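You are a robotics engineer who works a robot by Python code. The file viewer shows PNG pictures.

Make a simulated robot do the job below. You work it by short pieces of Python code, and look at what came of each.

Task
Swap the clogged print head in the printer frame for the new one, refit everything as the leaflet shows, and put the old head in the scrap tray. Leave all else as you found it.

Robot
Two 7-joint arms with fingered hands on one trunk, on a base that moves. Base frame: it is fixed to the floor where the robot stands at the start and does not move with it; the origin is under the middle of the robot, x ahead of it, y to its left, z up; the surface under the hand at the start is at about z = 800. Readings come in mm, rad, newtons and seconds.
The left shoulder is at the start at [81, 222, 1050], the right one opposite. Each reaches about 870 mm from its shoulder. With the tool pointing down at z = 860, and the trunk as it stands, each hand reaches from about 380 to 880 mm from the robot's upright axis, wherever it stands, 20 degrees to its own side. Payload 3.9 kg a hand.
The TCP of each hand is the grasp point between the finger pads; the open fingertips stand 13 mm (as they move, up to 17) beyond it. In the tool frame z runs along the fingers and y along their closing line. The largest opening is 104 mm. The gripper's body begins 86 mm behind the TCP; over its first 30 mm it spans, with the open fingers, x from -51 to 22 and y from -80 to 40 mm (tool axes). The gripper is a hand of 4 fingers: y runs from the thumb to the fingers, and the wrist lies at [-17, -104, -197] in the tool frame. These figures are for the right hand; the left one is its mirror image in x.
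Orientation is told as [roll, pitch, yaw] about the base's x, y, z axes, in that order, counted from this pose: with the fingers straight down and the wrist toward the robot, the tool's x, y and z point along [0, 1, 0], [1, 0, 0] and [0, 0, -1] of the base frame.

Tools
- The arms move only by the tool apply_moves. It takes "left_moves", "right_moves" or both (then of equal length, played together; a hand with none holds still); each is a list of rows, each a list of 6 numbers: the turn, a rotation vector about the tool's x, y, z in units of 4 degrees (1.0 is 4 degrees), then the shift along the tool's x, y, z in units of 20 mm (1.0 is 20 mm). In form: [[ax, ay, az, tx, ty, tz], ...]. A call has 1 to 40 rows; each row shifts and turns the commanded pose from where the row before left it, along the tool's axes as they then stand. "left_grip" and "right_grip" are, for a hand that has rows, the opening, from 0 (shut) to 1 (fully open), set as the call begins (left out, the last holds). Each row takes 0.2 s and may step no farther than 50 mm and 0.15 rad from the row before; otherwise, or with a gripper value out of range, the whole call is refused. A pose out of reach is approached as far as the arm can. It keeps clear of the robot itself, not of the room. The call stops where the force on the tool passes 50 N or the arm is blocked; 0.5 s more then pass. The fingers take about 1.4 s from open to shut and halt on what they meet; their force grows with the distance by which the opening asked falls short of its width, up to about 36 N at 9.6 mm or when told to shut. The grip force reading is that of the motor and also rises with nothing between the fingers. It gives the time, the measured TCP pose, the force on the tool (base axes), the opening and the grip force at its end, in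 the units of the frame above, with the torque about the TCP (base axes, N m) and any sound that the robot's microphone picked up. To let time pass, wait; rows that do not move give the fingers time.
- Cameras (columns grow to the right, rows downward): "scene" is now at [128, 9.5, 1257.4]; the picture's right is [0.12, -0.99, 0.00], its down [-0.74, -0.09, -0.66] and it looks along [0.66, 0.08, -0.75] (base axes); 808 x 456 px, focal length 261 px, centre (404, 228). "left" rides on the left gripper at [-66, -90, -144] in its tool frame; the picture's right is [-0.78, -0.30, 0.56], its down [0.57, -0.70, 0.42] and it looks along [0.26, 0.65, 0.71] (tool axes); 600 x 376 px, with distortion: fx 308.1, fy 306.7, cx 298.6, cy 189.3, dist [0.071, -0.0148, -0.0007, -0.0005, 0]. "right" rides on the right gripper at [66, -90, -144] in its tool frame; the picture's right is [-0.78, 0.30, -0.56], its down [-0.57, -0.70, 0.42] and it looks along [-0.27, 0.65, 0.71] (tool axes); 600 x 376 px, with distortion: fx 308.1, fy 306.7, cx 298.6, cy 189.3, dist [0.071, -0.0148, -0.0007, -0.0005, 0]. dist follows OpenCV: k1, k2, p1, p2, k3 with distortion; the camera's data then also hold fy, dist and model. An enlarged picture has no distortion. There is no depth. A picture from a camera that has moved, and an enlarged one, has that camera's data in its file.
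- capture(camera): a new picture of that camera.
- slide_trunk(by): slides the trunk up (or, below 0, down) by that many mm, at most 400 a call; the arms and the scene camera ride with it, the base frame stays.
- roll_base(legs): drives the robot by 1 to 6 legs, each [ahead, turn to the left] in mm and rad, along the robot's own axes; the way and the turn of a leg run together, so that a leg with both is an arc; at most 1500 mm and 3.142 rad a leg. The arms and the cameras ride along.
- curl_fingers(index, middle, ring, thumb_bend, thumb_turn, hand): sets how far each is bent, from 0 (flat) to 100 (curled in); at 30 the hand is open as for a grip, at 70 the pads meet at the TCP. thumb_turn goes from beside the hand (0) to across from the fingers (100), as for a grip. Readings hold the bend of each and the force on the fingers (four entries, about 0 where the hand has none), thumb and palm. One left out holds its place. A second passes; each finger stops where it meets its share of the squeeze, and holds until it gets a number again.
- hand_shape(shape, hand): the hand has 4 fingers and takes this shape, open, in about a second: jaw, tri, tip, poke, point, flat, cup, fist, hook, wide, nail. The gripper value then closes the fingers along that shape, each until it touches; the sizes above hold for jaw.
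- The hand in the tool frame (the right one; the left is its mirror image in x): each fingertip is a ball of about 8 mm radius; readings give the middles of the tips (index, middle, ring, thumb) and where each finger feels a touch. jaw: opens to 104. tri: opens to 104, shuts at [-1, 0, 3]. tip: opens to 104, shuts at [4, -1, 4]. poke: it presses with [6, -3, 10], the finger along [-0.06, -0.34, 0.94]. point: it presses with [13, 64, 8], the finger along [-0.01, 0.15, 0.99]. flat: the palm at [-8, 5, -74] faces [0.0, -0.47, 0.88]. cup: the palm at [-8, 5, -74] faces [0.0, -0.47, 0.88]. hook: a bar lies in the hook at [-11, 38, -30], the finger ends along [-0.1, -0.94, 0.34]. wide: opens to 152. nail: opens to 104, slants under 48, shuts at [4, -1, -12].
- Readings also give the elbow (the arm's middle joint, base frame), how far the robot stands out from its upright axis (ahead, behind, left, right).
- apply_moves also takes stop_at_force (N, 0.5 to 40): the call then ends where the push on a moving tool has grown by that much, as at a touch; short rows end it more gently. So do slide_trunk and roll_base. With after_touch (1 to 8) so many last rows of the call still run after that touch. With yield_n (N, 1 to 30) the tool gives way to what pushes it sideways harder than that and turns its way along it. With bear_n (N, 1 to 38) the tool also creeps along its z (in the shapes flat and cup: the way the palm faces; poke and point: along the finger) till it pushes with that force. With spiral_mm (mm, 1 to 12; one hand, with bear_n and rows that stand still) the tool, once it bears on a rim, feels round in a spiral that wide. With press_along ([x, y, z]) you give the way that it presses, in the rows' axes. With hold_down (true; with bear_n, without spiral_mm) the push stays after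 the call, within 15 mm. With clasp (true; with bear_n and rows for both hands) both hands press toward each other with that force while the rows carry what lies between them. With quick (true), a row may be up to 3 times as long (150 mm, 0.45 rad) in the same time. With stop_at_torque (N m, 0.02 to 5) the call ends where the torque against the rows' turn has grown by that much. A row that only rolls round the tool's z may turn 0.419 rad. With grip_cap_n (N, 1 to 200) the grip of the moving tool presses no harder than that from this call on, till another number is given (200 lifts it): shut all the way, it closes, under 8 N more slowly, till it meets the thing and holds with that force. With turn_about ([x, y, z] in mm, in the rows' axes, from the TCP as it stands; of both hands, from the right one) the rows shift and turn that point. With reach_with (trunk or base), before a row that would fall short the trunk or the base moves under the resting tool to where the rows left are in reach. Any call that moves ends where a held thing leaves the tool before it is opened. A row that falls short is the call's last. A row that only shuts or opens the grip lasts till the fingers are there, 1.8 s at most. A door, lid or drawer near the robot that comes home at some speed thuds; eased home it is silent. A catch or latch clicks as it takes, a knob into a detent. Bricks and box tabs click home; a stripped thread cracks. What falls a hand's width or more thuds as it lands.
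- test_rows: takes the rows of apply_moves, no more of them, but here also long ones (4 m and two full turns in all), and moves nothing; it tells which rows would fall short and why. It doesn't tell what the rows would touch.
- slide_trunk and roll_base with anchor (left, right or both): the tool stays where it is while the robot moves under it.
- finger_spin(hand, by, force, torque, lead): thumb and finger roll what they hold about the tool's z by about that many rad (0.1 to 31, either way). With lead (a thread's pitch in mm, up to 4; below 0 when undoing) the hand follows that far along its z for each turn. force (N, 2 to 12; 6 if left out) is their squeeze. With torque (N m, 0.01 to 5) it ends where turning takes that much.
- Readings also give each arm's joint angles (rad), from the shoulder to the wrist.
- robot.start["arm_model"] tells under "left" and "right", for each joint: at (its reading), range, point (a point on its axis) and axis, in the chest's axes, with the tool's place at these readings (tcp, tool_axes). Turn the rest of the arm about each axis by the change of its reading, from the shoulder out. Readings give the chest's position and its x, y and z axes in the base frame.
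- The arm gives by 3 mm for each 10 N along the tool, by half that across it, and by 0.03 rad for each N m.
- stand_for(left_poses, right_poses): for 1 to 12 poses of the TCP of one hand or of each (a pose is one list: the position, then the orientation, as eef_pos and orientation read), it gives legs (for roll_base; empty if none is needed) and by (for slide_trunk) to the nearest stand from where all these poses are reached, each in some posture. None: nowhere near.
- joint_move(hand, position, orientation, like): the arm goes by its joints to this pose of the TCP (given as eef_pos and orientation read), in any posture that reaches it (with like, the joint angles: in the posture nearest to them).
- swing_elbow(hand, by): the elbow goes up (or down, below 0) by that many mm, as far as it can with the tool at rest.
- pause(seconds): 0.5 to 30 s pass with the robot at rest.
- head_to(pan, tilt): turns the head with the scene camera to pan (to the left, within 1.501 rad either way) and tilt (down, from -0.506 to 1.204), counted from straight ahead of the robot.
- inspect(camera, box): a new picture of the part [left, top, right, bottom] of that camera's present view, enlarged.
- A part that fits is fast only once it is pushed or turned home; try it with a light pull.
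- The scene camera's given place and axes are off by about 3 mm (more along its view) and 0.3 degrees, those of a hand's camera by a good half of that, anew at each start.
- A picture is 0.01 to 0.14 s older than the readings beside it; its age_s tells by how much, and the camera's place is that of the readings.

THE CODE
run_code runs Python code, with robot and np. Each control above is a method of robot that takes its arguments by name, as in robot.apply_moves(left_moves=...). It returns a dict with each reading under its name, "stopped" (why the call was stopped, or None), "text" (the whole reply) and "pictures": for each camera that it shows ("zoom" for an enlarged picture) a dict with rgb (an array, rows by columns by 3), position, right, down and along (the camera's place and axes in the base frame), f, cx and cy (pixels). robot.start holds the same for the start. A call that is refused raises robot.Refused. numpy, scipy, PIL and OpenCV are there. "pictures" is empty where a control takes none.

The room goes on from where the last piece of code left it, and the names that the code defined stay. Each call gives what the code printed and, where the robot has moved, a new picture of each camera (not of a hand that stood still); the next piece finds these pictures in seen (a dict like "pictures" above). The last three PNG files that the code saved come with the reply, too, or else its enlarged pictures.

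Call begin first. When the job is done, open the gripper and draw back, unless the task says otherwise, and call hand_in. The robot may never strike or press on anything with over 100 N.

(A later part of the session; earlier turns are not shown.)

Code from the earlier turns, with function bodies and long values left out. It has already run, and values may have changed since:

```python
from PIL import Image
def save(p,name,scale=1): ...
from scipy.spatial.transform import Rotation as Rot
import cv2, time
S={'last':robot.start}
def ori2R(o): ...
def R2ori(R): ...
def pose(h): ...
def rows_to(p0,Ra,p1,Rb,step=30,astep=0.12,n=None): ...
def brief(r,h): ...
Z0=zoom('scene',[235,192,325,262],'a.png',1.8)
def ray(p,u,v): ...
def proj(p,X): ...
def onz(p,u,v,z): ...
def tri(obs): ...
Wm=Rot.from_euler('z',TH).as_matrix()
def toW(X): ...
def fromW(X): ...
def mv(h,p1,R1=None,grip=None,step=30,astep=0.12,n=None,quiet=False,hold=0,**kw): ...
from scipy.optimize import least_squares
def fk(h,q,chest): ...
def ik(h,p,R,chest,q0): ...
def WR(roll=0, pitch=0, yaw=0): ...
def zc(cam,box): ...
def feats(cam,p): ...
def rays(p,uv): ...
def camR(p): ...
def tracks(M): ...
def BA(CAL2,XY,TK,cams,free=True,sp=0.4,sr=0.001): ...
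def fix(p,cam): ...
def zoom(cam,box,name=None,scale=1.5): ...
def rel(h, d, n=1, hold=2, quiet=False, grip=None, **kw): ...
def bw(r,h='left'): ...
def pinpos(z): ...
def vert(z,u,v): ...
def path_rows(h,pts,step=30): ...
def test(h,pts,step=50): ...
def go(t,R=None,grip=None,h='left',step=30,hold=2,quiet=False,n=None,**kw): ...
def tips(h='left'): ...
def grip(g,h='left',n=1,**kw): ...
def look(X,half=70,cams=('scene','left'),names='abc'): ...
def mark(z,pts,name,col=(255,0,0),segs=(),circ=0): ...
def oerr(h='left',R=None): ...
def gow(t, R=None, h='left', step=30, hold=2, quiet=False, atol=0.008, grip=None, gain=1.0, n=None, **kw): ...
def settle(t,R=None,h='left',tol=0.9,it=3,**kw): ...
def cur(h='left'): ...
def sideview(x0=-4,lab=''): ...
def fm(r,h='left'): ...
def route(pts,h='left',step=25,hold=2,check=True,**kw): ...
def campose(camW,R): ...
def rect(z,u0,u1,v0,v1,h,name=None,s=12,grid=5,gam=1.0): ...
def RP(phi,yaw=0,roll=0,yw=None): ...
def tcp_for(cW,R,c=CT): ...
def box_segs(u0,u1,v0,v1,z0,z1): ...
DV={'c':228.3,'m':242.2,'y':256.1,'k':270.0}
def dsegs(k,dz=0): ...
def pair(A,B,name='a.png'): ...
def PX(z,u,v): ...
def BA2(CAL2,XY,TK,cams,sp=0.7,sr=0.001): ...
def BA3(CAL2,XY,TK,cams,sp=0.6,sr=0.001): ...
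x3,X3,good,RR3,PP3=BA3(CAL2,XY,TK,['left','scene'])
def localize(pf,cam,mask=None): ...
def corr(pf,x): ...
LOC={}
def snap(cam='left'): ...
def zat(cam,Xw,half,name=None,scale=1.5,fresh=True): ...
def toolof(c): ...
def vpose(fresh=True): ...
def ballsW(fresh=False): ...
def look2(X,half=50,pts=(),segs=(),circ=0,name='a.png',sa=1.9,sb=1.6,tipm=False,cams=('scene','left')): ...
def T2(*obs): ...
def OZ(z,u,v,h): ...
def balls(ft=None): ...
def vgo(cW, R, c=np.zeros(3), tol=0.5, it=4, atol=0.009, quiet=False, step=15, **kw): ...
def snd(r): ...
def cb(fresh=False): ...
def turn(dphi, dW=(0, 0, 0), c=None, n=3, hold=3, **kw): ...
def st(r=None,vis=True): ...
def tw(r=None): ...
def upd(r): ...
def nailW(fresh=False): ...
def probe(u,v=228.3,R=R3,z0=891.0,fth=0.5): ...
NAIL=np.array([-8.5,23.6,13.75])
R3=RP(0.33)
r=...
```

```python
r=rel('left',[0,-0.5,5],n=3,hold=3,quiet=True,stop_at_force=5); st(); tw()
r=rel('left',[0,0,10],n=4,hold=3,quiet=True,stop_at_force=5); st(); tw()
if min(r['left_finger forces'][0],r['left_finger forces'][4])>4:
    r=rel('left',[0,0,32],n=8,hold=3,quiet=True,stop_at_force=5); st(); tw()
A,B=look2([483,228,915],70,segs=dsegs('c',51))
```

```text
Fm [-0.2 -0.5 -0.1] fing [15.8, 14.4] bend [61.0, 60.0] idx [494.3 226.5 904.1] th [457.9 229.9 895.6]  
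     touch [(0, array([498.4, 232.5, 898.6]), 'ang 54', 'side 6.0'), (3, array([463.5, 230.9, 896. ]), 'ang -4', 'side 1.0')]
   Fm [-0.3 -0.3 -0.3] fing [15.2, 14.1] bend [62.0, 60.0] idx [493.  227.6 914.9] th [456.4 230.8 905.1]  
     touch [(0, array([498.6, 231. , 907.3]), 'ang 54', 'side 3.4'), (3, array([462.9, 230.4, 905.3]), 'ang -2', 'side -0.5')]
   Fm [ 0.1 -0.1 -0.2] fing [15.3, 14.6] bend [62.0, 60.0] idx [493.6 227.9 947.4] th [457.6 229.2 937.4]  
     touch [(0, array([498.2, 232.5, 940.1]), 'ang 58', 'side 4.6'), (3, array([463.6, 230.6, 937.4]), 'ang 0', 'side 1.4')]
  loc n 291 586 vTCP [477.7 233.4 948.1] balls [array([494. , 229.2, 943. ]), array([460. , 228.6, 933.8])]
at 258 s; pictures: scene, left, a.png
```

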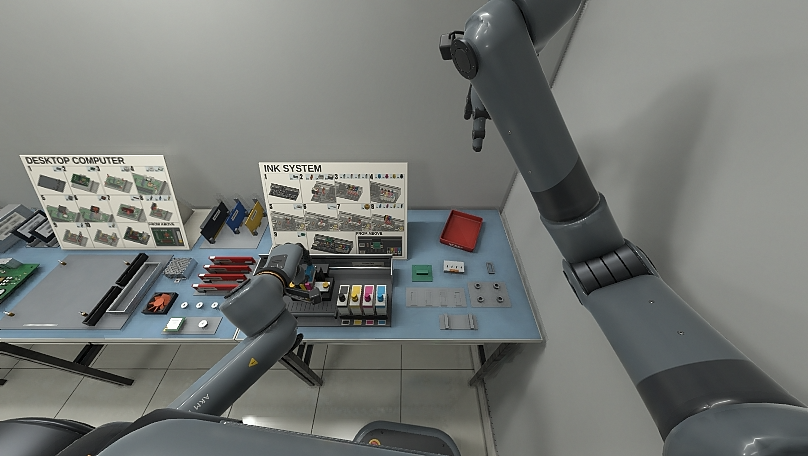

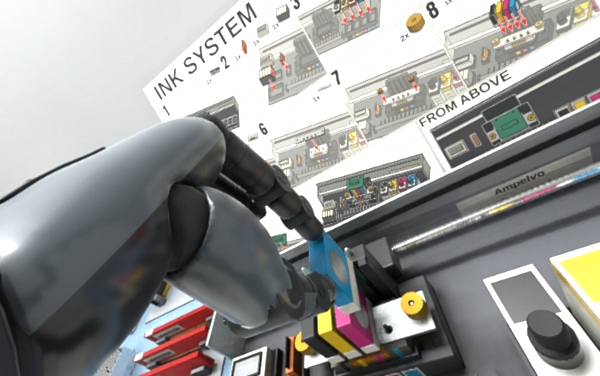

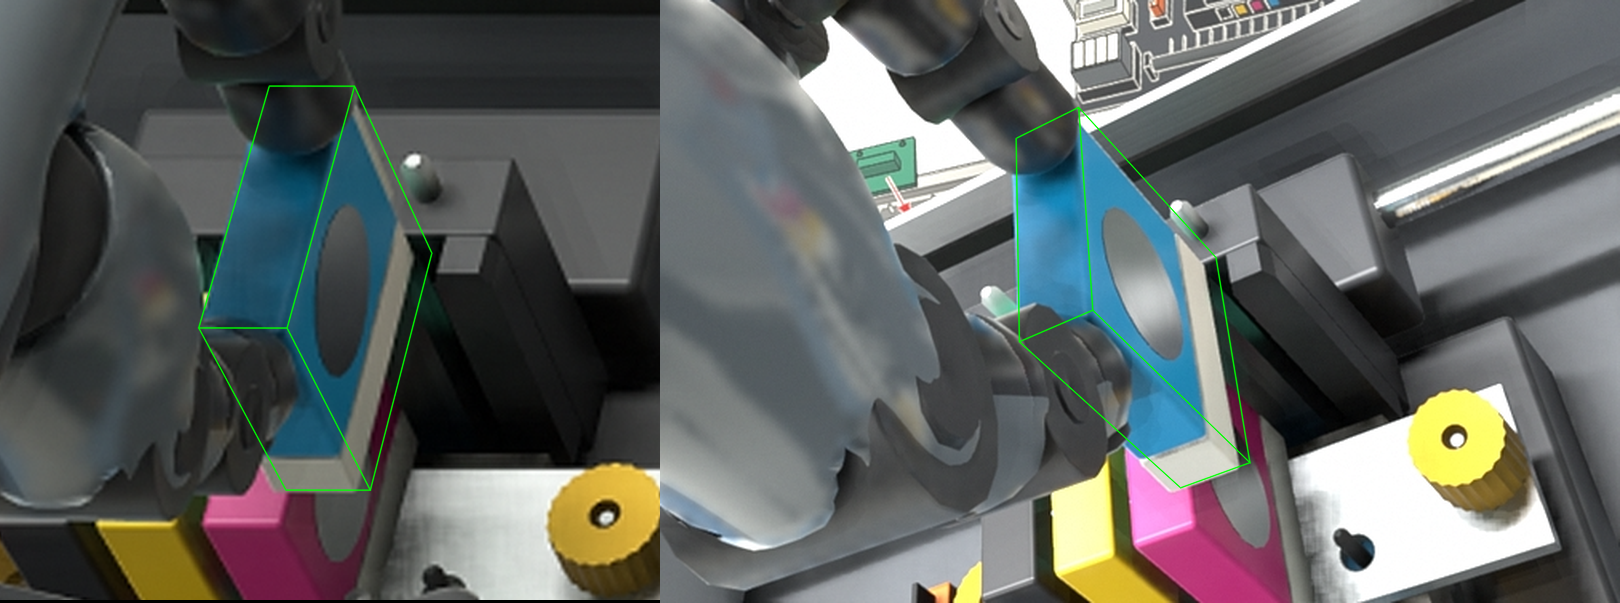

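```python
from scipy.ndimage import map_coordinates, gaussian_filter
def seg(a,b,n=None,t0=0.12,t1=0.88):
    a=np.array(a,float); b=np.array(b,float); L=np.linalg.norm(b-a); n=n or max(4,int(L*(t1-t0)/1.2))
    t=np.linspace(t0,t1,n)[:,None]; return np.c_[a+t*(b-a),np.tile((b-a)/L,(n,1))]
def circ(c,r,ax1,ax2,n=24,a0=0,a1=2*np.pi):
    a=np.linspace(a0,a1,n,endpoint=False)[:,None]; ax1=np.array(ax1,float); ax2=np.array(ax2,float)
    return np.c_[np.array(c)+r*(np.cos(a)*ax1+np.sin(a)*ax2),-np.sin(a)*ax1+np.cos(a)*ax2]
def efit(pics,E,t0,R0_=np.eye(3),ranges=(3,2,1.2,0.7),pt=(3,3,3),pr=(0.08,0.08,0.08),show=None):
    # E: rows of point and tangent in the part's frame (one array, or one per picture); pose in the work frame
    Es=E if isinstance(E,list) else [E]*len(pics); t0=np.array(t0,float); x=np.zeros(6)
    ims=[gaussian_filter(np.sqrt(np.asarray(z['rgb'],float)/255)*255,(0.8,0.8,0)) for z in pics]
    def P(x,z,E,d=0):
        R=Rot.from_rotvec(x[3:]).as_matrix()@R0_; return proj(z,fromW((E[:,:3]+d*E[:,3:])@R.T+t0+x[:3]))
    for rg in ranges:
        data=[]
        for z,im,E in zip(pics,ims,Es):
            uv=P(x,z,E); tg=P(x,z,E,0.5)-uv; tg/=np.linalg.norm(tg,axis=1)[:,None]+1e-9; nr=np.c_[-tg[:,1],tg[:,0]]
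            ppm=z['f']/((fromW(t0)-z['position'])@z['along']); s=np.arange(-rg*ppm-1,rg*ppm+1.01,0.5); prof=0
            for o in (-1.5,0,1.5):
                q=uv[:,None]+o*tg[:,None]+s[None,:,None]*nr[:,None]
                prof=prof+np.stack([map_coordinates(im[...,c],[q[...,1],q[...,0]],order=1,mode='nearest') for c in range(3)],-1)/3
            g=np.linalg.norm(prof[:,2:]-prof[:,:-2],axis=2); ss=s[1:-1]; gw=g*np.exp(-0.5*(ss/(rg*ppm))**2); k=gw.argmax(1); gm=g[np.arange(len(k)),k]
            H,W_=im.shape[:2]; ins=(uv[:,0]>2)&(uv[:,0]<W_-3)&(uv[:,1]>2)&(uv[:,1]<H-3)
            w=np.clip(gm/8,0,1)*ins*(k>0)*(k<len(ss)-1); data.append((z,E,uv+ss[k][:,None]*nr,nr,w,ppm))
        def res(x): return np.concatenate([((P(x,z,E)-m)*nr).sum(1)/ppm*w for z,E,m,nr,w,ppm in data]+[0.4*x/np.r_[pt,pr]])
        x=least_squares(res,x,loss='cauchy',f_scale=max(0.15,rg/5),x_scale=[1,1,1,.03,.03,.03]).x
    e=np.abs(res(x)[:-6]); w=np.concatenate([d[4] for d in data]); q=float(((e<0.3)&(w>0.3)).mean())
    R=Rot.from_rotvec(x[3:]).as_matrix()@R0_
    return t0+x[:3],R,q
def Epts(E,t,R): return E[:,:3]@R.T+t
def rpy(R): return (Rot.from_matrix(R).as_euler('xyz')*1e3).round()
def show2(pics,ptsl,name='a.png',half=45,X=None,size=600):
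    out=[]
    for z,pts in zip(pics,ptsl):
        c=proj(z,fromW(X))[0]; ppm=z['f']/((fromW(X)-z['position'])@z['along']); s=size/(2*half*ppm)
        Mx=np.array([[s,0,size/2-s*c[0]],[0,s,size/2-s*c[1]]]); im=cv2.warpAffine(np.asarray(z['rgb']).astype('uint8'),Mx,(size,size),flags=cv2.INTER_CUBIC)
        im=np.clip(255*(im/255.)**0.8,0,255).astype('uint8')
        if len(pts):
            for u in (proj(z,fromW(np.array(pts)))-c)*s+size/2: cv2.circle(im,(int(u[0]*8),int(u[1]*8)),9,(255,40,0),-1,cv2.LINE_AA,3)
        out.append(im)
    Image.fromarray(np.hstack(out)).save(name)
# damper frame: origin in the middle of its bottom face
print(T2((A,362,488),(B,1240,464)),T2((A,347,456),(B,1205,438)),T2((A,413,268),(B,1206,262)),T2((A,396,226),(B,1176,232)),T2((A,342,291),(B,1143,283)))
```

```text
(array([464.05, 223.66, 899.96]), [0.16, 0.16]) (array([462.31, 222.83, 910.77]), [0.63, 0.63]) (array([492.92, 221.24, 907.15]), [0.29, 0.29]) (array([496.54, 223.23, 911.74]), [0.21, 0.21]) (array([479.42, 223.58, 923.24]), [0.01, 0.01])
at 258 s; pictures: none, as the robot has not moved
```

```python
def rectv(z,u0,u1,z0,z1,v,s=10):
    us=np.arange(u0,u1,1/s); zs=np.arange(z1,z0,-1/s); U,Z=np.meshgrid(us,zs)
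    uv=proj(z,fromW(np.stack([U.ravel(),np.full(U.size,v),Z.ravel()],1))).astype('float32').reshape(*U.shape,2)
    im=cv2.remap(np.asarray(z['rgb']).astype('uint8'),uv[...,0],uv[...,1],cv2.INTER_CUBIC); im=np.clip(255*(im/255.)**0.7,0,255).astype('uint8'); ov=im.copy()
    for u in range(int(np.ceil(u0/5))*5,int(u1),5): x=int((u-u0)*s); cv2.line(ov,(x,0),(x,im.shape[0]),(255,0,0),1); cv2.putText(ov,str(u),(x+2,12),0,0.4,(255,0,0),1)
    for h in range(int(np.ceil(z0/5))*5,int(z1),5): y=int((z1-h)*s); cv2.line(ov,(0,y),(im.shape[1],y),(255,0,0),1); cv2.putText(ov,str(h),(2,y-2),0,0.4,(255,0,0),1)
    return (0.55*im+0.45*ov).astype('uint8')
Z0c=fix(Z0,'scene'); 
for k,v in zip(('right','down','along'),RR3[9].T): Z0c[k]=v
Z0c['position']=PP3[9]
Image.fromarray(np.hstack([rectv(Z0c,455,515,840,895,222.7),rectv(B,455,515,892,947,223.5)])).save('a.png')
```

```text
at 258 s; pictures: a.png
```

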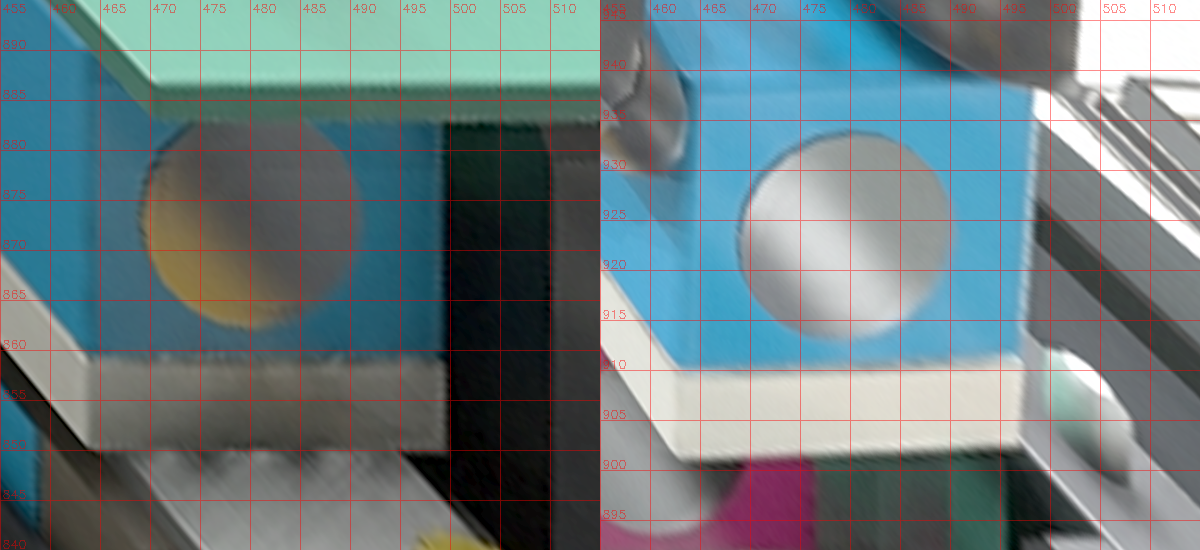

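```python
DH=39.0
ED=np.vstack([seg((-18,-5.5,0),(18,-5.5,0)),seg((-18,-5.5,9.3),(18,-5.5,9.3)),seg((18,-5.5,0),(18,-5.5,DH),t0=0.05,t1=0.7),seg((-17.8,-5.3,0),(-17.8,-5.3,20),t0=0.05),
  seg((-18,-5.5,0),(-18,5.5,0),n=10),seg((-18,-5.5,9.3),(-18,5.5,9.3),n=10),seg((-18,5.5,0),(-18,5.5,13),n=8),seg((-18,5.3,DH-.2),(18,5.3,DH-.2),t0=0.2,t1=0.7),circ((-1.8,-5.7,23.2),11,(1,0,0),(0,0,1),n=36)])
t,R,q=efit([A,B],ED,[480,229,900.5]); print(t,rpy(R),q)
t1,R1_,q1=efit([B],ED,[480,229,900.5]); print(t1,rpy(R1_),q1)
show2([A,B],[Epts(ED,t,R)]*2,X=t+[0,0,20],half=35)
def inhand(t,R,fresh=False):
    p,Rt=vpose(fresh); return Rt.T@(fromW(t)-p), Rt.T@Wm@R
def held(H,fresh=False):
    p,Rt=vpose(fresh); return toW(p+Rt@H[0]), Wm.T@Rt@H[1]
HD=inhand(t,R); print(HD[0])
```

```text
[481.12 229.7  900.29] [23.  2. 20.] 0.8846153846153846
[481.25 229.73 900.06] [19.  8. 21.] 0.9487179487179487
[ -1.79 -12.78  46.3 ]
at 258 s; pictures: a.png
```

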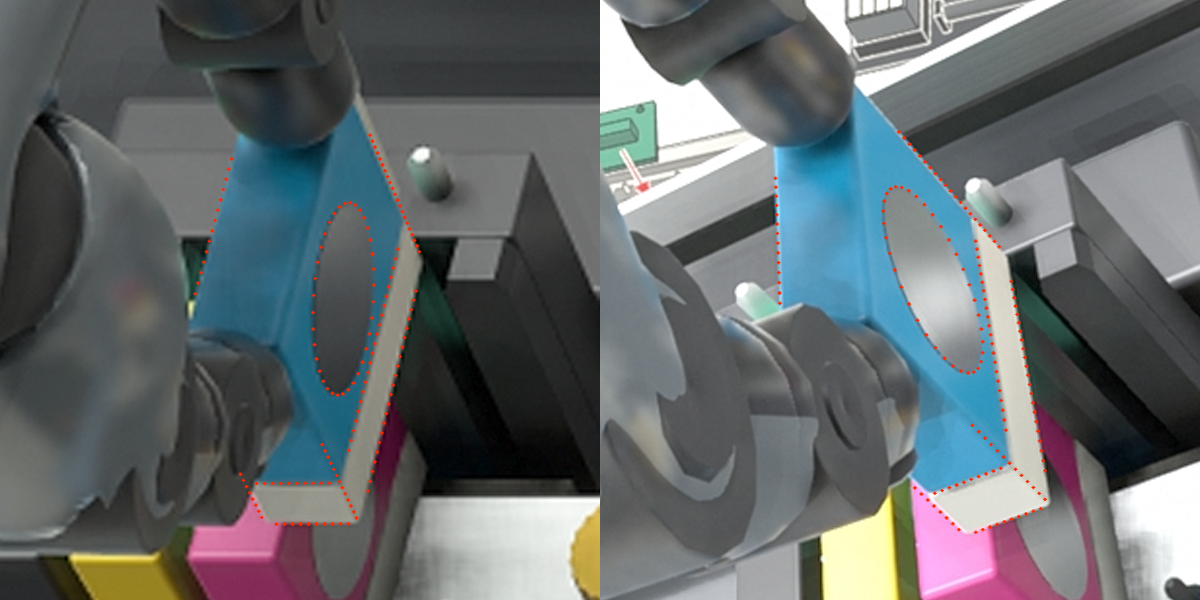

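```python
def pose_for(H,t,R=np.eye(3)):
    Rt=Wm@R@H[1].T; return toW(fromW(t)-Rt@H[0]),Rt
SLOT={'k':-38.0,'y':-79.9,'m':-121.8,'c':-163.7}
ES=np.vstack([seg(np.array(a)+[0,42*i-63,0],np.array(b)+[0,42*i-63,0]) for i in range(4) for a,b in (((19,-6.5,0),(19,6.5,0)),((-19,6.5,0),(19,6.5,0)),((-21.5,-9,0),(-21.5,9,0)),((-21.5,-9,0),(21.5,-9,0)))])
def to_slot(k,H,zb=815):
    v=SLOT[k]; t,_=held(H)
    return route([pose_for(H,[t[0],t[1],915]),pose_for(H,[495,200,915]),pose_for(H,[495,-5,915]),pose_for(H,[471,v,860]),pose_for(H,[471,v,zb])],step=16)
r=to_slot('c',HD); st(vis=False)
B=zat('left',[471,-150,815],75,'a.png',2); print(LOC['left']['n'])
```

```text
l t265.0 W [ 466.8 -160.8  863.7] o(mrad) [ -77. -325.  145.] F [0.4 0.3 0.3] gap 10.8 gF 12.1   
  elbow [168.8, 195.4, 1010.3] [0.312, 0.019, -1.187, 1.429, -0.688, -1.431, 1.628]
   Fm [ 0.1 -0.4 -0.4] fing [15.0, 14.2] bend [62.0, 60.0]  
0
at 265 s; pictures: scene, left, a.png
```

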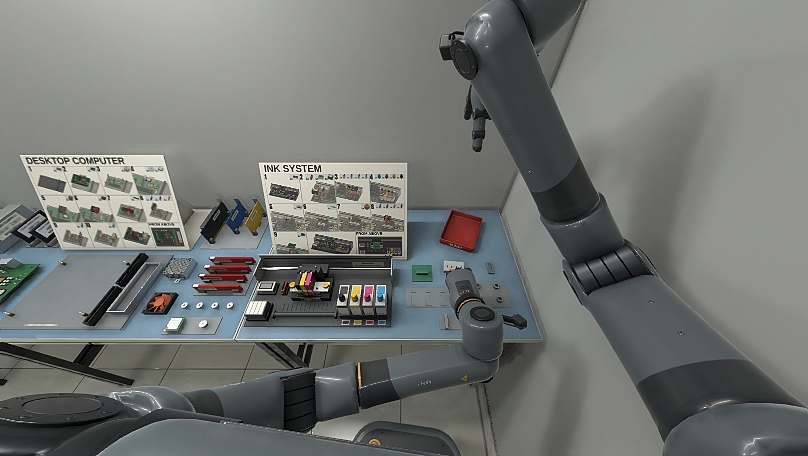

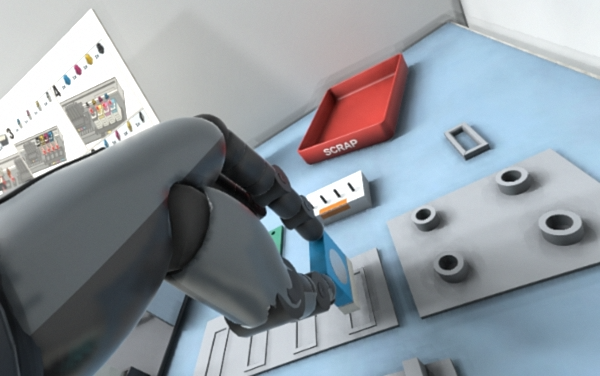

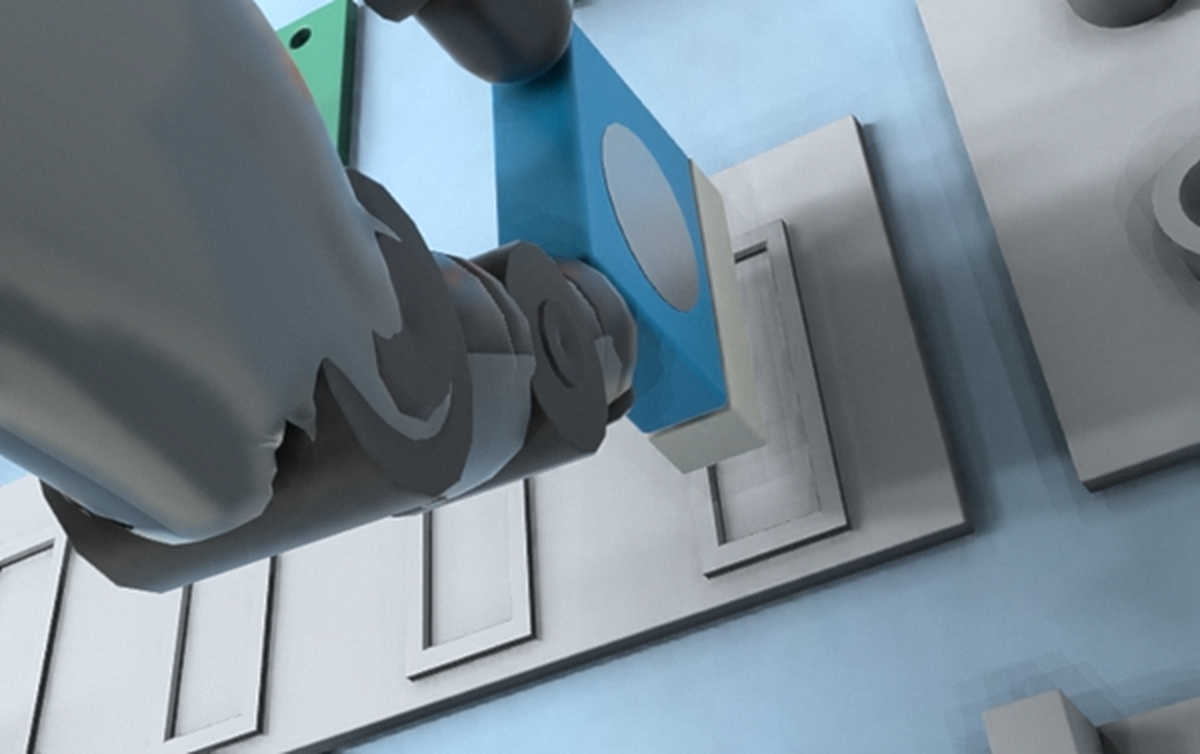

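```python
for n,(u,v,h) in {'oFR':(846,526,801.5),'oFL':(705,573,801.5),'oBR':(780,219,801.5),'iFL':(719,546,801.5),'iBR':(767,240,801.5),'s3oFR':(533,635,801.5),'s3oFL':(408,676,801.5),'pFR':(966,524,800.3),'pBR':(853,115,800.3)}.items(): print(n,OZ(B,u,v,h))
def slotE(idx):
    E=[]
    for i in idx:
        o=np.array([0,42*i-63,0])
        for z in (0,-1.2):
            E+=[seg(o+(19,-6.5,z),o+(19,6.5,z)),seg(o+(-19,6.5,z),o+(19,6.5,z)),seg(o+(-21.5,-9,z),o+(-21.5,9,z),n=14),seg(o+(-21.5,-9,z),o+(21.5,-9,z))]
    return np.vstack(E)
t,R,q=efit([B],ED,*held(HD)); print('damper',t,rpy(R),q)
ES=slotE([0,1,2,3]); ts,Rs_,qs=efit([B],ES,[470.6,-100.8,801.5],pt=(2,2,0.8),pr=(.004,.004,.01),ranges=(2,1.2,0.6,0.5)); print('rest',ts,rpy(Rs_),qs)
show2([B],[np.vstack([Epts(ED,t,R),Epts(ES,ts,Rs_)])],X=t+[0,10,0],half=50,size=800)
```

```text
oFR [ 451.26 -172.32  801.5 ]
oFL [ 451.51 -154.14  801.5 ]
oBR [ 495.33 -172.33  801.5 ]
iFL [ 454.09 -156.42  801.5 ]
iBR [ 492.91 -169.92  801.5 ]
s3oFR [ 451.27 -130.25  801.5 ]
s3oFL [ 451.59 -111.67  801.5 ]
pFR [ 447.67 -185.42  800.3 ]
pBR [ 508.16 -185.51  800.3 ]
damper [ 473.71 -164.43  814.03] [ 4. 13. 12.] 0.9423076923076923
rest [ 469.05 -100.26  802.36] [ 3. -0.  0.] 0.4794520547945205
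at 265 s; pictures: a.png
```

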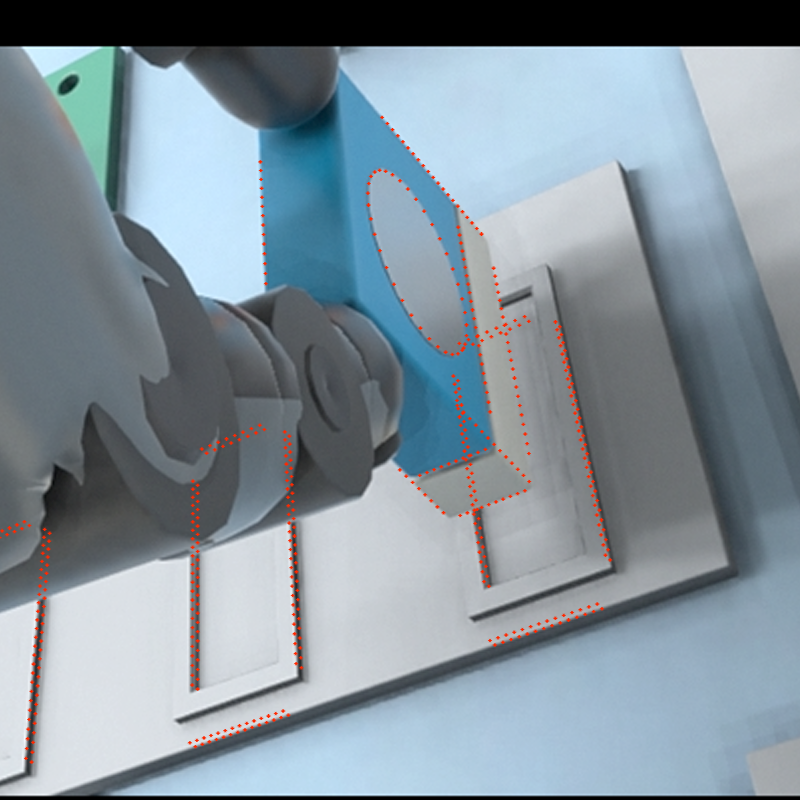

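```python
def slotE(idx):
    E=[]
    for i in idx:
        o=np.array([0,42*i-63,0])
        for z in (0,-1.2):
            E+=[seg(o+(19.2,-6.6,z),o+(19.2,6.6,z)),seg(o+(-19.2,6.6,z),o+(19.2,6.6,z)),seg(o+(-21.7,-9,z),o+(-21.7,9,z),n=14),seg(o+(-21.7,-9,z),o+(21.7,-9,z))]
    E+=[seg((-25.6,-85,-1.2),(-25.6,85,-1.2),n=40),seg((-25.6,-85,-3.2),(-25.6,85,-3.2),n=40),seg((-25.6,-85,-1.2),(34.4,-85,-1.2),n=20)]
    return np.vstack(E)
ES=slotE([0,1,2,3]); REST=np.array([472.5,-100.4,801.8])
def fit_rest(B,guess=None):
    best=None
    for du in (0,-2,2):
        o=efit([B],ES,(REST if guess is None else guess)+[du,0,0],pt=(2,2,0.8),pr=(.004,.004,.006),ranges=(1.5,1,0.6,0.5))
        if best is None or o[2]>best[2]: best=o
    return best
def move_part(t,R,t1,R1=np.eye(3),rot=True,step=8,hold=2,**kw):
    # move the hand so that the held part goes from pose (t,R) to (t1,R1), as seen in the last hand picture
    p,Rt=vpose(False); dR=Wm@R1@R.T@Wm.T if rot else np.eye(3)
    p1=fromW(t1)+dR@(p-fromW(t))
    return upd(robot.apply_moves(left_moves=rows_to(p,Rt,p1,dR@Rt,step,0.05)+[[0]*6]*hold,**kw))
def slot_state(k,H):
    B=zat('left',[471,SLOT[k]+10,815],75); t,R,q=efit([B],ED,*held(H)); ts,Rs_,qs=fit_rest(B)
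    c=ts+Rs_@[0,42*'cmyk'.index(k)-63,0]; print('  damper',t.round(1),rpy(R),round(q,2),'slot',c.round(1),rpy(Rs_),round(qs,2),'d',(t-c).round(1))
    return B,t,R,c,ts,Rs_
B,t,R,c,ts,Rs_=slot_state('c',HD); HD=inhand(t,R)
r=move_part(t,R,c+[0,0,3])
B,t,R,c,ts,Rs_=slot_state('c',HD)
show2([B],[np.vstack([Epts(ED,t,R),Epts(ES,ts,Rs_)])],X=t+[0,5,10],half=40,size=600)
```

```text
damper [ 473.7 -164.5  814.1] [ 3. 11. 12.] 0.91 slot [ 472.4 -163.7  802.5] [3. 9. 2.] 0.52 d [ 1.2 -0.8 11.6]
  damper [ 470.1 -163.3  806.4] [7. 7. 5.] 0.94 slot [ 470.1 -164.1  803.7] [0. 1. 1.] 0.46 d [-0.   0.8  2.7]
at 266 s; pictures: scene, left, a.png
```

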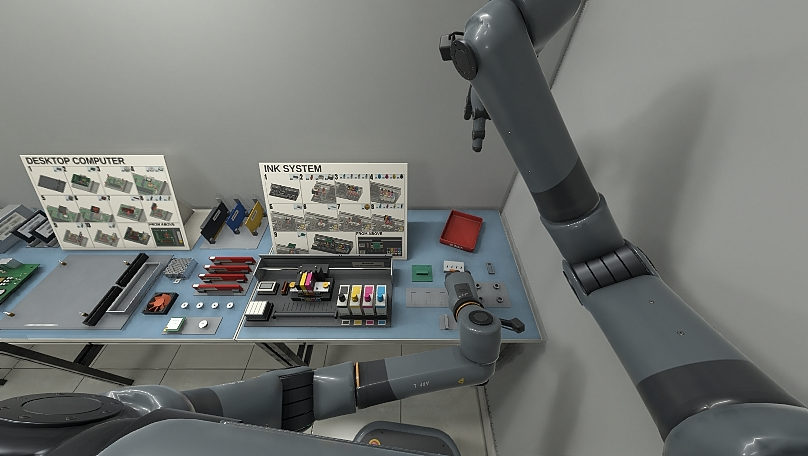

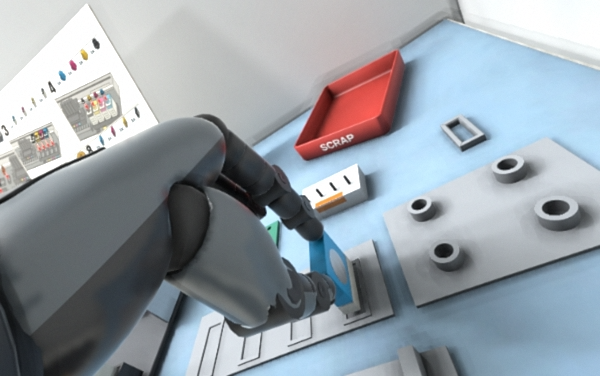

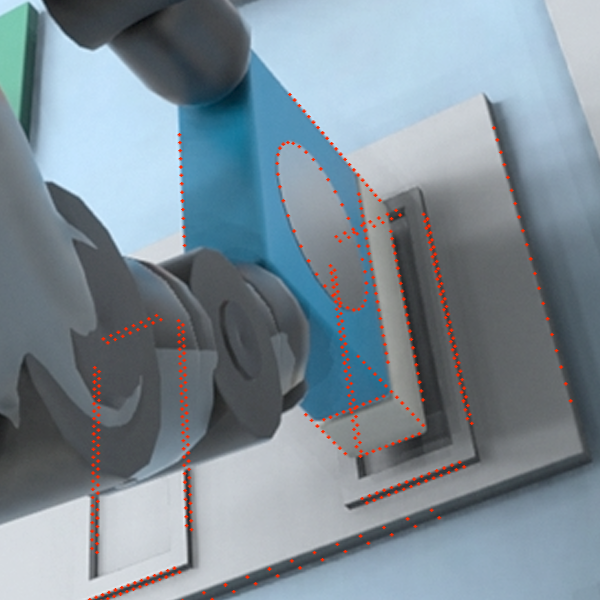

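```python
def lower(maxd,fth=1.2,dW=(0,0,0),stepmm=1.0):
    # go down in steps until the mean force tells of a touch
    f0=fm(upd(robot.pause(seconds=0.5)))[2]; tot=0
    if np.any(dW): rel('left',dW,hold=1,quiet=True)
    while tot<maxd:
        r=rel('left',[0,0,-stepmm],hold=3,quiet=True); tot+=stepmm
        if fm(r)[2]-f0>fth: break
    print('  lowered',tot,'F',fm(r).round(1),snd(r)); return r
r=lower(8,dW=[0,-0.5,0])
B,t,R,c,ts,Rs_=slot_state('c',HD)
show2([B],[[]],X=t+[0,0,10],half=35,size=600)
```

```text
lowered 7.0 F [0.5 0.5 2.7] []
  damper [ 470.9 -163.6  802.2] [  1.  27. -17.] 0.94 slot [ 471.2 -163.9  804. ] [-3. -0.  5.] 0.45 d [-0.3  0.4 -1.9]
at 273 s; pictures: scene, left, a.png
```

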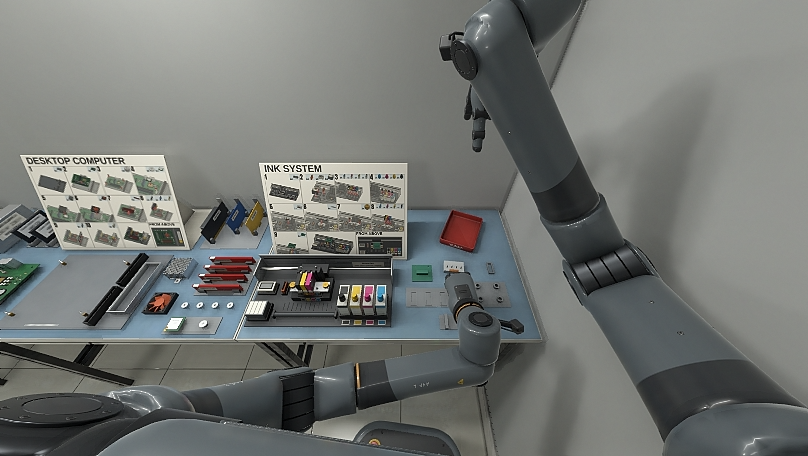

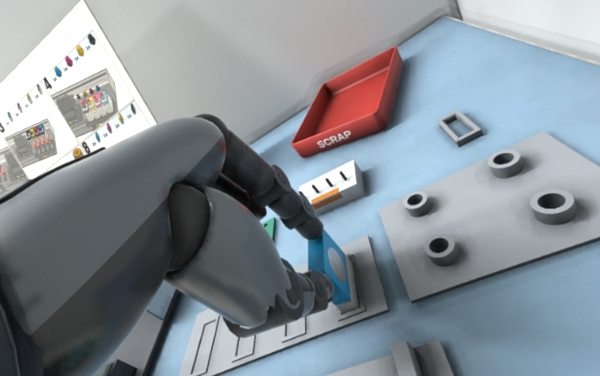

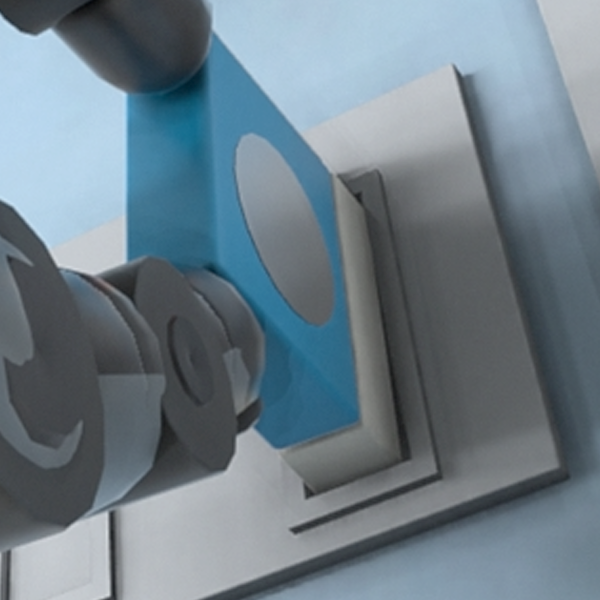

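```python
def release(g=0.37,up=30):
    r=rel('left',[0,0,0.8],hold=1,quiet=True)
    r=upd(robot.apply_moves(left_moves=[[0]*6]*4,left_grip=0.0,grip_cap_n=3)); st(vis=False)
    r=upd(robot.apply_moves(left_moves=[[0]*6]*4,left_grip=g)); st(vis=False)
    r=rel('left',[0,0,up],n=int(up/6),hold=2,quiet=True); st(vis=False)
release()
B=zat('left',[471,-160,820],75); t,R,q=efit([B],ED,t,np.eye(3)); print(t,rpy(R),q)
show2([B],[Epts(ED,t,R)],X=t+[0,0,18],half=40,size=500)
```

```text
Fm [0.3 0.1 1.5] fing [8.3, 6.7] bend [61.0, 61.0]  
   Fm [0.2 0.  0.9] fing [0.0, 0.1] bend [56.0, 54.0]  
   Fm [-0.1  0.1  0.1] fing [0.1, 0.0] bend [56.0, 54.0]  
[ 470.34 -163.21  801.48] [-8. 32.  0.] 0.9230769230769231
at 279 s; pictures: scene, left, a.png
```

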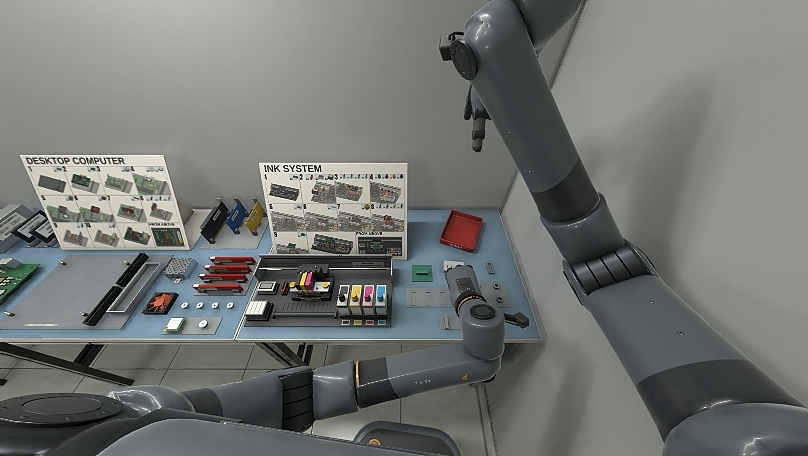

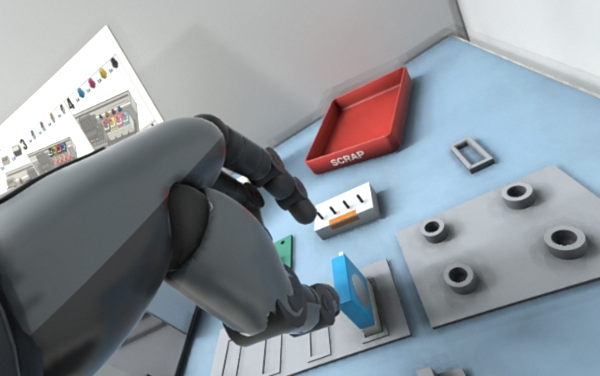

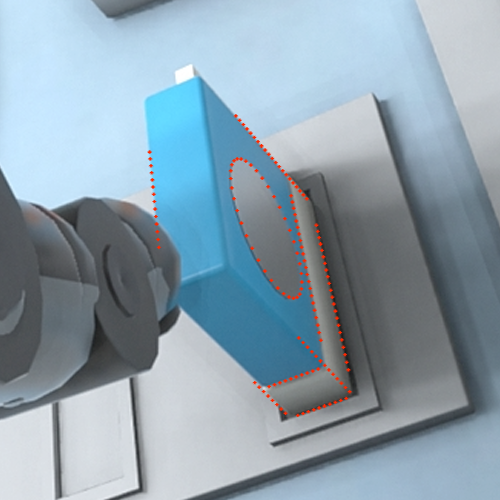

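```python
R3=RP(0.37)
def nail_at(t,R=None): R=R3 if R is None else R; return (tcp_for(t,R,NAIL),R)
def back_to_carriage(v):
    c=cur()
    return route([((c[0]+5,c[1],max(c[2],905)),pose('left')[1]),nail_at([515,-5,945]),nail_at([510,200,945]),nail_at([502.2,v,905])],step=25)
def nail_grip(u,v,ztop,cap=12,fpress=3):
    vgo([u,v,ztop+4],R3,NAIL,it=3)
    for i in range(12):
        r=rel('left',[0,0,-0.9],hold=1,quiet=True)
        if r['left_finger forces'][0]>fpress: break
    print('  nail',nailW(True).round(1),end=''); st(vis=False); tw()
    r=upd(robot.apply_moves(left_moves=[[0]*6]*4,left_grip=0.0,grip_cap_n=cap)); st(); tw(); return r
def pull_damper():
    for i in range(10):
        f=fm(S['last']); r=rel('left',[np.clip(f[0]*0.2,-0.5,0.5),np.clip(f[1]*0.2,-0.4,0.4),1.5],hold=3,quiet=True); st(vis=False)
        if min(r['left_finger forces'][0],r['left_finger forces'][4])<4: print('LOST'); return False
        if snd(r): break
    else: print('no pop'); return False
    r=rel('left',[0,0,6],n=3,hold=3,quiet=True,stop_at_force=5); st(); tw()
    if r['stopped'] or min(r['left_finger forces'][0],r['left_finger forces'][4])<4: return False
    r=rel('left',[0,0,41],n=10,hold=3,quiet=True,stop_at_force=5); st()
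    return not r['stopped']
def fit_held(k,guess=None):
    c=np.array([481,DV[k],nailW(True)[2]-38]) if guess is None else guess
    B=zat('left',c+[0,0,18],65); best=max([efit([B],ED,c+d) for d in ([0,0,0],[0,2,0],[0,-2,0],[0,0,2],[0,0,-2])],key=lambda o:o[2]); t,R,q=best
    print('  held',t.round(1),rpy(R),round(q,2)); show2([B],[Epts(ED,t,R)],X=t+[0,0,18],half=38,size=500); return t,R,q
grip(0.31,n=2)
back_to_carriage(DV['m']-1)
r=nail_grip(502.2,DV['m']-0.9,888)
if 494<cb()[0][0]<499 and pull_damper(): t,R,q=fit_held('m'); HD=inhand(t,R)
```

```text
l t279.8 W [ 465.4 -158.1  878.4] o(mrad) [ -77. -333.  137.] F [ 0.5  1.3 -0.1] gap 33.7 gF 0.1   
l t284.6 W [473.5 246.3 908.7] o(mrad) [ -64. -365.  160.] F [-0.1 -0.3  0.8] gap 33.6 gF 0.0   
  elbow [-4.7, 467.1, 1143.7] [-0.424, 1.075, -0.501, 2.203, -0.532, -0.85, 1.646]
vgo it 2 err [ 0.39 -0.13  0.12] ang [-2.  2. -3.] n 502 F [ 0.1 -0.5  0.3]
  nail [501.3 240.5 886.6]   Fm [0.  0.1 3.8] fing [4.0, 0.1] bend [58.0, 57.0]  
     touch [(0, array([498.2, 239.6, 889.2]), 'ang 84', 'side -0.2')]
   Fm [1.5 0.6 4.6] fing [14.4, 8.6] bend [59.0, 61.0] idx [497.7 239.3 895.1] th [457.9 243.2 882.5]  
     touch [(0, array([499.7, 243.9, 887.9]), 'ang 75', 'side 4.7'), (3, array([465.2, 242.3, 881.6]), 'ang 8', 'side -0.9')]
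   Fm [2.7 0.3 2.8] fing [14.6, 8.4] bend [59.0, 61.0]  
   Fm [1.8 0.2 1.5] fing [14.4, 9.1] bend [60.0, 61.0]  
   Fm [ 2.4  0.2 -0.6] fing [14.7, 8.6] bend [60.0, 61.0]  
   Fm [ 2.  -0.5 -4.9] fing [14.3, 10.1] bend [61.0, 60.0]  
   Fm [ 0.7 -0.3 -0. ] fing [13.4, 10.3] bend [61.0, 60.0]  ['heard: pop']
   Fm [-0.3 -0.1 -0.2] fing [13.3, 11.2] bend [61.0, 60.0] idx [496.1 240.7 904.7] th [458.5 243.7 892.4]  
     touch [(0, array([499. , 244.4, 897.3]), 'ang 68', 'side 3.7'), (3, array([464.4, 243.6, 892.1]), 'ang 4', 'side -0.1')]
   Fm [-0.2  0.2 -0.2] fing [12.7, 11.1] bend [61.0, 60.0] idx [497.  240.7 946.6] th [459.3 243.7 934.3]  
  held [482.5 245.8 899.4] [41. 32. -1.] 0.96
at 302 s; pictures: scene, left, a.png
```

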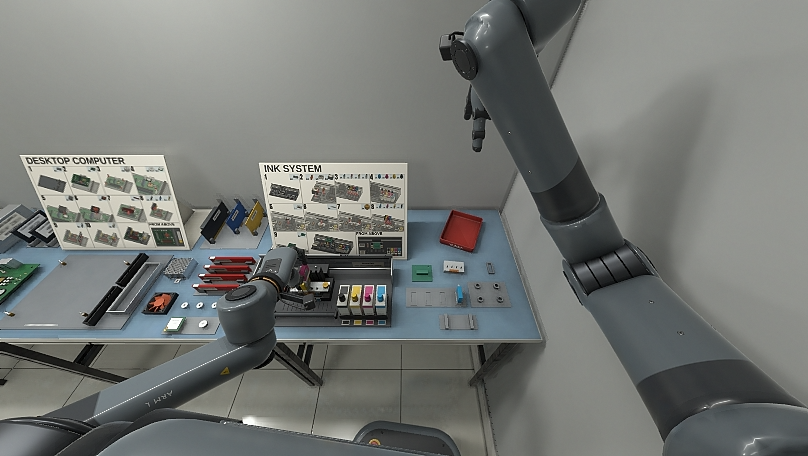

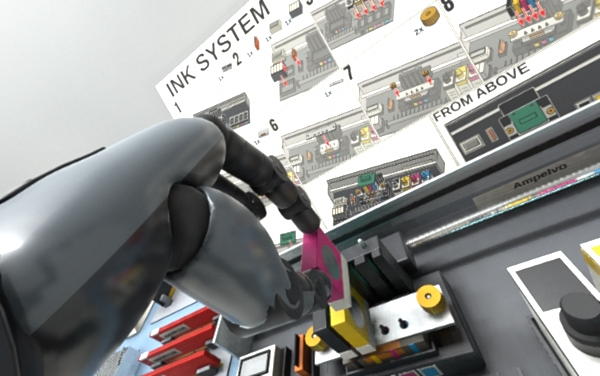

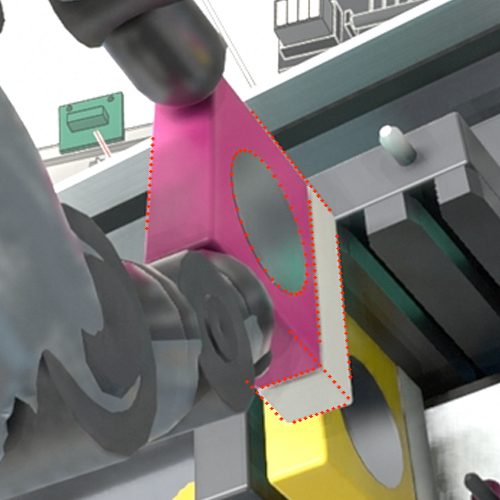

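```python
REST=np.array([471.2,-100.8,803.2])
def put_damper(k,H):
    r=to_slot(k,H); 
    if r is None or r['stopped']: return
    B,t,R,c,ts,Rs_=slot_state(k,H); H=inhand(t,R)
    for i in range(3):
        r=move_part(t,R,c+[0,0,2.5],rot=np.abs(rpy(R)).max()>20)
        B,t,R,c,ts,Rs_=slot_state(k,H)
        if np.abs((t-c)[:2]).max()<0.7: break
    d=t-c
    if np.abs(d[:2]).max()>1.2: print('off'); return
    r=lower(9,dW=[-0.6*d[0],-0.6*d[1],0])
    B,t,R,c,ts,Rs_=slot_state(k,H); B0=B
    if (t-c)[2]<-0.8 and np.abs((t-c)[:2]).max()<1.3:
        release(); B=zat('left',t+[0,0,18],75); t,R,q=efit([B],ED,t,np.eye(3)); print('  standing',t,rpy(R),q)
    show2([B0,B],[[],[]],X=t+[0,0,15],half=38,size=450)
put_damper('m',HD)
```

```text
l t308.5 W [ 463.4 -118.6  859.1] o(mrad) [-104. -389.  183.] F [-0.3  0.5 -0.1] gap 22.5 gF 12.0   
  elbow [154.7, 232.7, 1006.2] [0.251, 0.145, -1.21, 1.531, -0.768, -1.421, 1.705]
  damper [ 471.4 -120.1  814.3] [29.  3.  1.] 0.94 slot [ 468.6 -122.8  805.3] [-21.  28. -14.] 0.61 d [2.8 2.8 9. ]
  damper [ 469.4 -122.7  808.4] [-7.  4. 24.] 0.91 slot [ 469.1 -122.5  806.1] [-23.   0. -16.] 0.5 d [ 0.3 -0.2  2.3]
  lowered 7.0 F [ 0.5 -0.   2. ] []
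  damper [ 468.3 -123.5  803.9] [-11.  14.  17.] 0.93 slot [ 471.9 -122.   802.9] [-2.  0.  1.] 0.49 d [-3.7 -1.4  1. ]
at 317 s; pictures: scene, left, a.png
```

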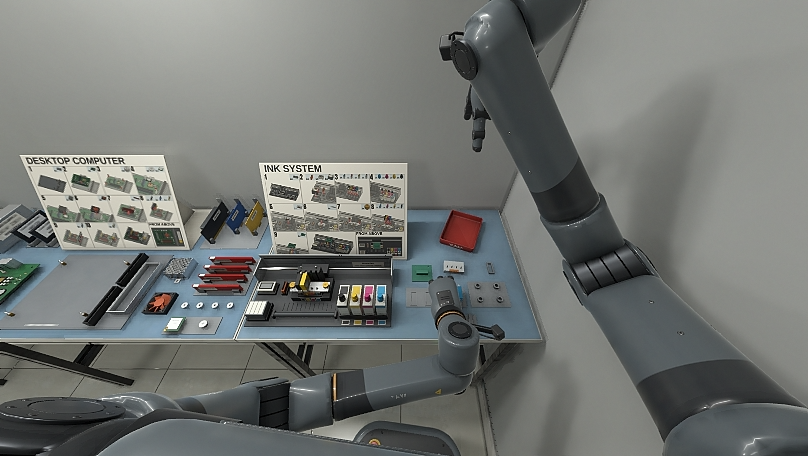

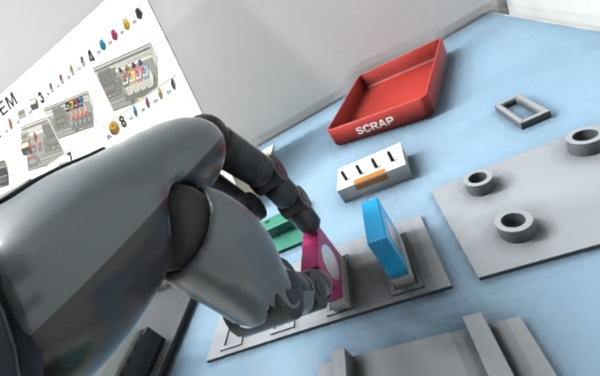

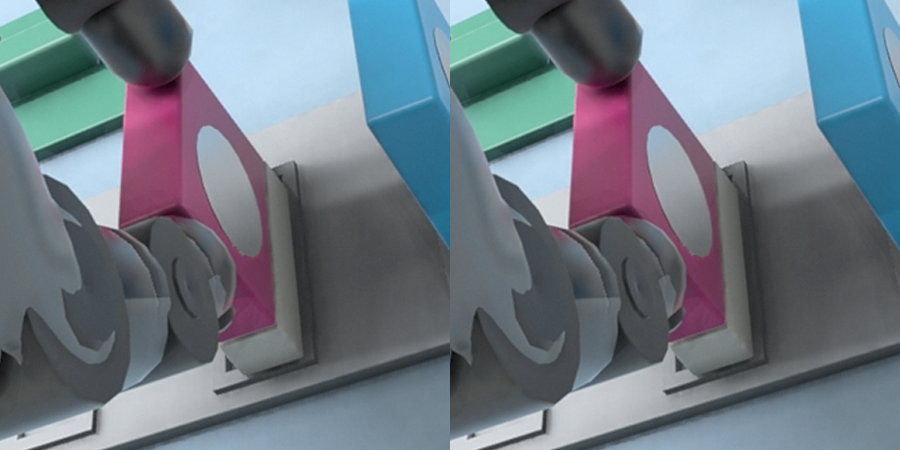

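```python
def efit(pics,E,t0,R0_=np.eye(3),ranges=(3,2,1.2,0.7),pt=(3,3,3),pr=(0.08,0.08,0.08),kp=1.0):
    Es=E if isinstance(E,list) else [E]*len(pics); t0=np.array(t0,float); x=np.zeros(6)
    for z in pics:
        if '_g' not in z: z['_g']=gaussian_filter(np.sqrt(np.asarray(z['rgb'],float)/255)*255,(0.8,0.8,0))
    def P(x,z,E,d=0):
        R=Rot.from_rotvec(x[3:]).as_matrix()@R0_; return proj(z,fromW((E[:,:3]+d*E[:,3:])@R.T+t0+x[:3]))
    for rg in ranges:
        data=[]
        for z,E in zip(pics,Es):
            im=z['_g']; uv=P(x,z,E); tg=P(x,z,E,0.5)-uv; tg/=np.linalg.norm(tg,axis=1)[:,None]+1e-9; nr=np.c_[-tg[:,1],tg[:,0]]
            ppm=z['f']/((fromW(t0)-z['position'])@z['along']); s=np.arange(-rg*ppm-1,rg*ppm+1.01,0.5); prof=0
            for o in (-1.5,0,1.5):
                q=uv[:,None]+o*tg[:,None]+s[None,:,None]*nr[:,None]
                prof=prof+np.stack([map_coordinates(im[...,c],[q[...,1],q[...,0]],order=1,mode='nearest') for c in range(3)],-1)/3
            g=np.linalg.norm(prof[:,2:]-prof[:,:-2],axis=2); ss=s[1:-1]; gw=g*np.exp(-0.5*(ss/(rg*ppm))**2); k=gw.argmax(1); gm=g[np.arange(len(k)),k]
            H,W_=im.shape[:2]; ins=(uv[:,0]>2)&(uv[:,0]<W_-3)&(uv[:,1]>2)&(uv[:,1]<H-3)
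            w=np.clip(gm/8,0,1)*ins*(k>0)*(k<len(ss)-1); data.append((z,E,uv+ss[k][:,None]*nr,nr,w,ppm))
        W0=np.concatenate([d[4] for d in data])
        def e_(x): return np.concatenate([((P(x,z,E)-m)*nr).sum(1)/ppm for z,E,m,nr,w,ppm in data])
        for sc_ in (rg,rg/2,rg/4,rg/5):
            e=e_(x); w=W0/np.sqrt(1+(e/max(sc_,0.15))**2)
            J=np.stack([(e_(x+np.eye(6)[i]*h)-e)/h for i,h in enumerate([.05]*3+[.001]*3)],1); pw=kp/np.r_[pt,pr]
            x=x+np.linalg.lstsq(np.r_[J*w[:,None],np.diag(pw)],-np.r_[e*w,pw*x],rcond=None)[0]
    e=np.abs(e_(x)); q=float(((e<0.3)&(W0>0.3)).mean())
    return t0+x[:3],Rot.from_rotvec(x[3:]).as_matrix()@R0_,q
def slotE(idx):
    E=[]
    for i in idx:
        o=np.array([0,42*i-63,0])
        for z in (0,-1.3):
            E+=[seg(o+(-19.2,6.6,z),o+(-8,6.6,z),n=5),seg(o+(-21.7,-9,z),o+(-21.7,9,z),n=14),seg(o+(-21.7,-9,z),o+(21.7,-9,z),n=16)]
    E+=[seg((-25.6,-85,-1.3),(-25.6,85,-1.3),n=50),seg((-25.6,-85,-3.3),(-25.6,85,-3.3),n=50),seg((-25.6,-85,-1.3),(34.4,-85,-1.3),n=20,t0=0.03),seg((-25.6,-85,-3.3),(34.4,-85,-3.3),n=10,t0=0.03)]
    return np.vstack(E)
ES=slotE([0,1,2,3])
def fit_rest(B,guess=None):
    return max([efit([B],ES,(REST if guess is None else guess)+d,pt=(2,2,0.8),pr=(.001,.001,.003),ranges=(1.5,1,0.6,0.5)) for d in ([0,0,0],[-2,0,0],[2,0,0],[0,1.3,0],[0,-1.3,0])],key=lambda o:o[2])
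def slot_state(k,H):
    B=zat('left',[471,SLOT[k],812],100); B2=zat('left',[471,SLOT[k],822],55,fresh=False); t,R,q=efit([B2],ED,*held(H)); ts,Rs_,qs=fit_rest(B)
    c=ts+Rs_@[0,42*'cmyk'.index(k)-63,0]; print('  damper',t.round(1),rpy(R),round(q,2),'slot',c.round(1),rpy(Rs_),round(qs,2),'d',(t-c).round(1))
    return B,t,R,c,ts,Rs_
B,t,R,c,ts,Rs_=slot_state('m',HD); HD=inhand(t,R)
show2([B],[Epts(ES,ts,Rs_)],X=t+[0,0,5],half=50,size=750)
```

```text
damper [ 468.2 -123.6  804. ] [-12.   8.  15.] 0.9 slot [ 471.6 -123.1  803.4] [-0.  0.  1.] 0.73 d [-3.4 -0.5  0.6]
at 317 s; pictures: a.png
```

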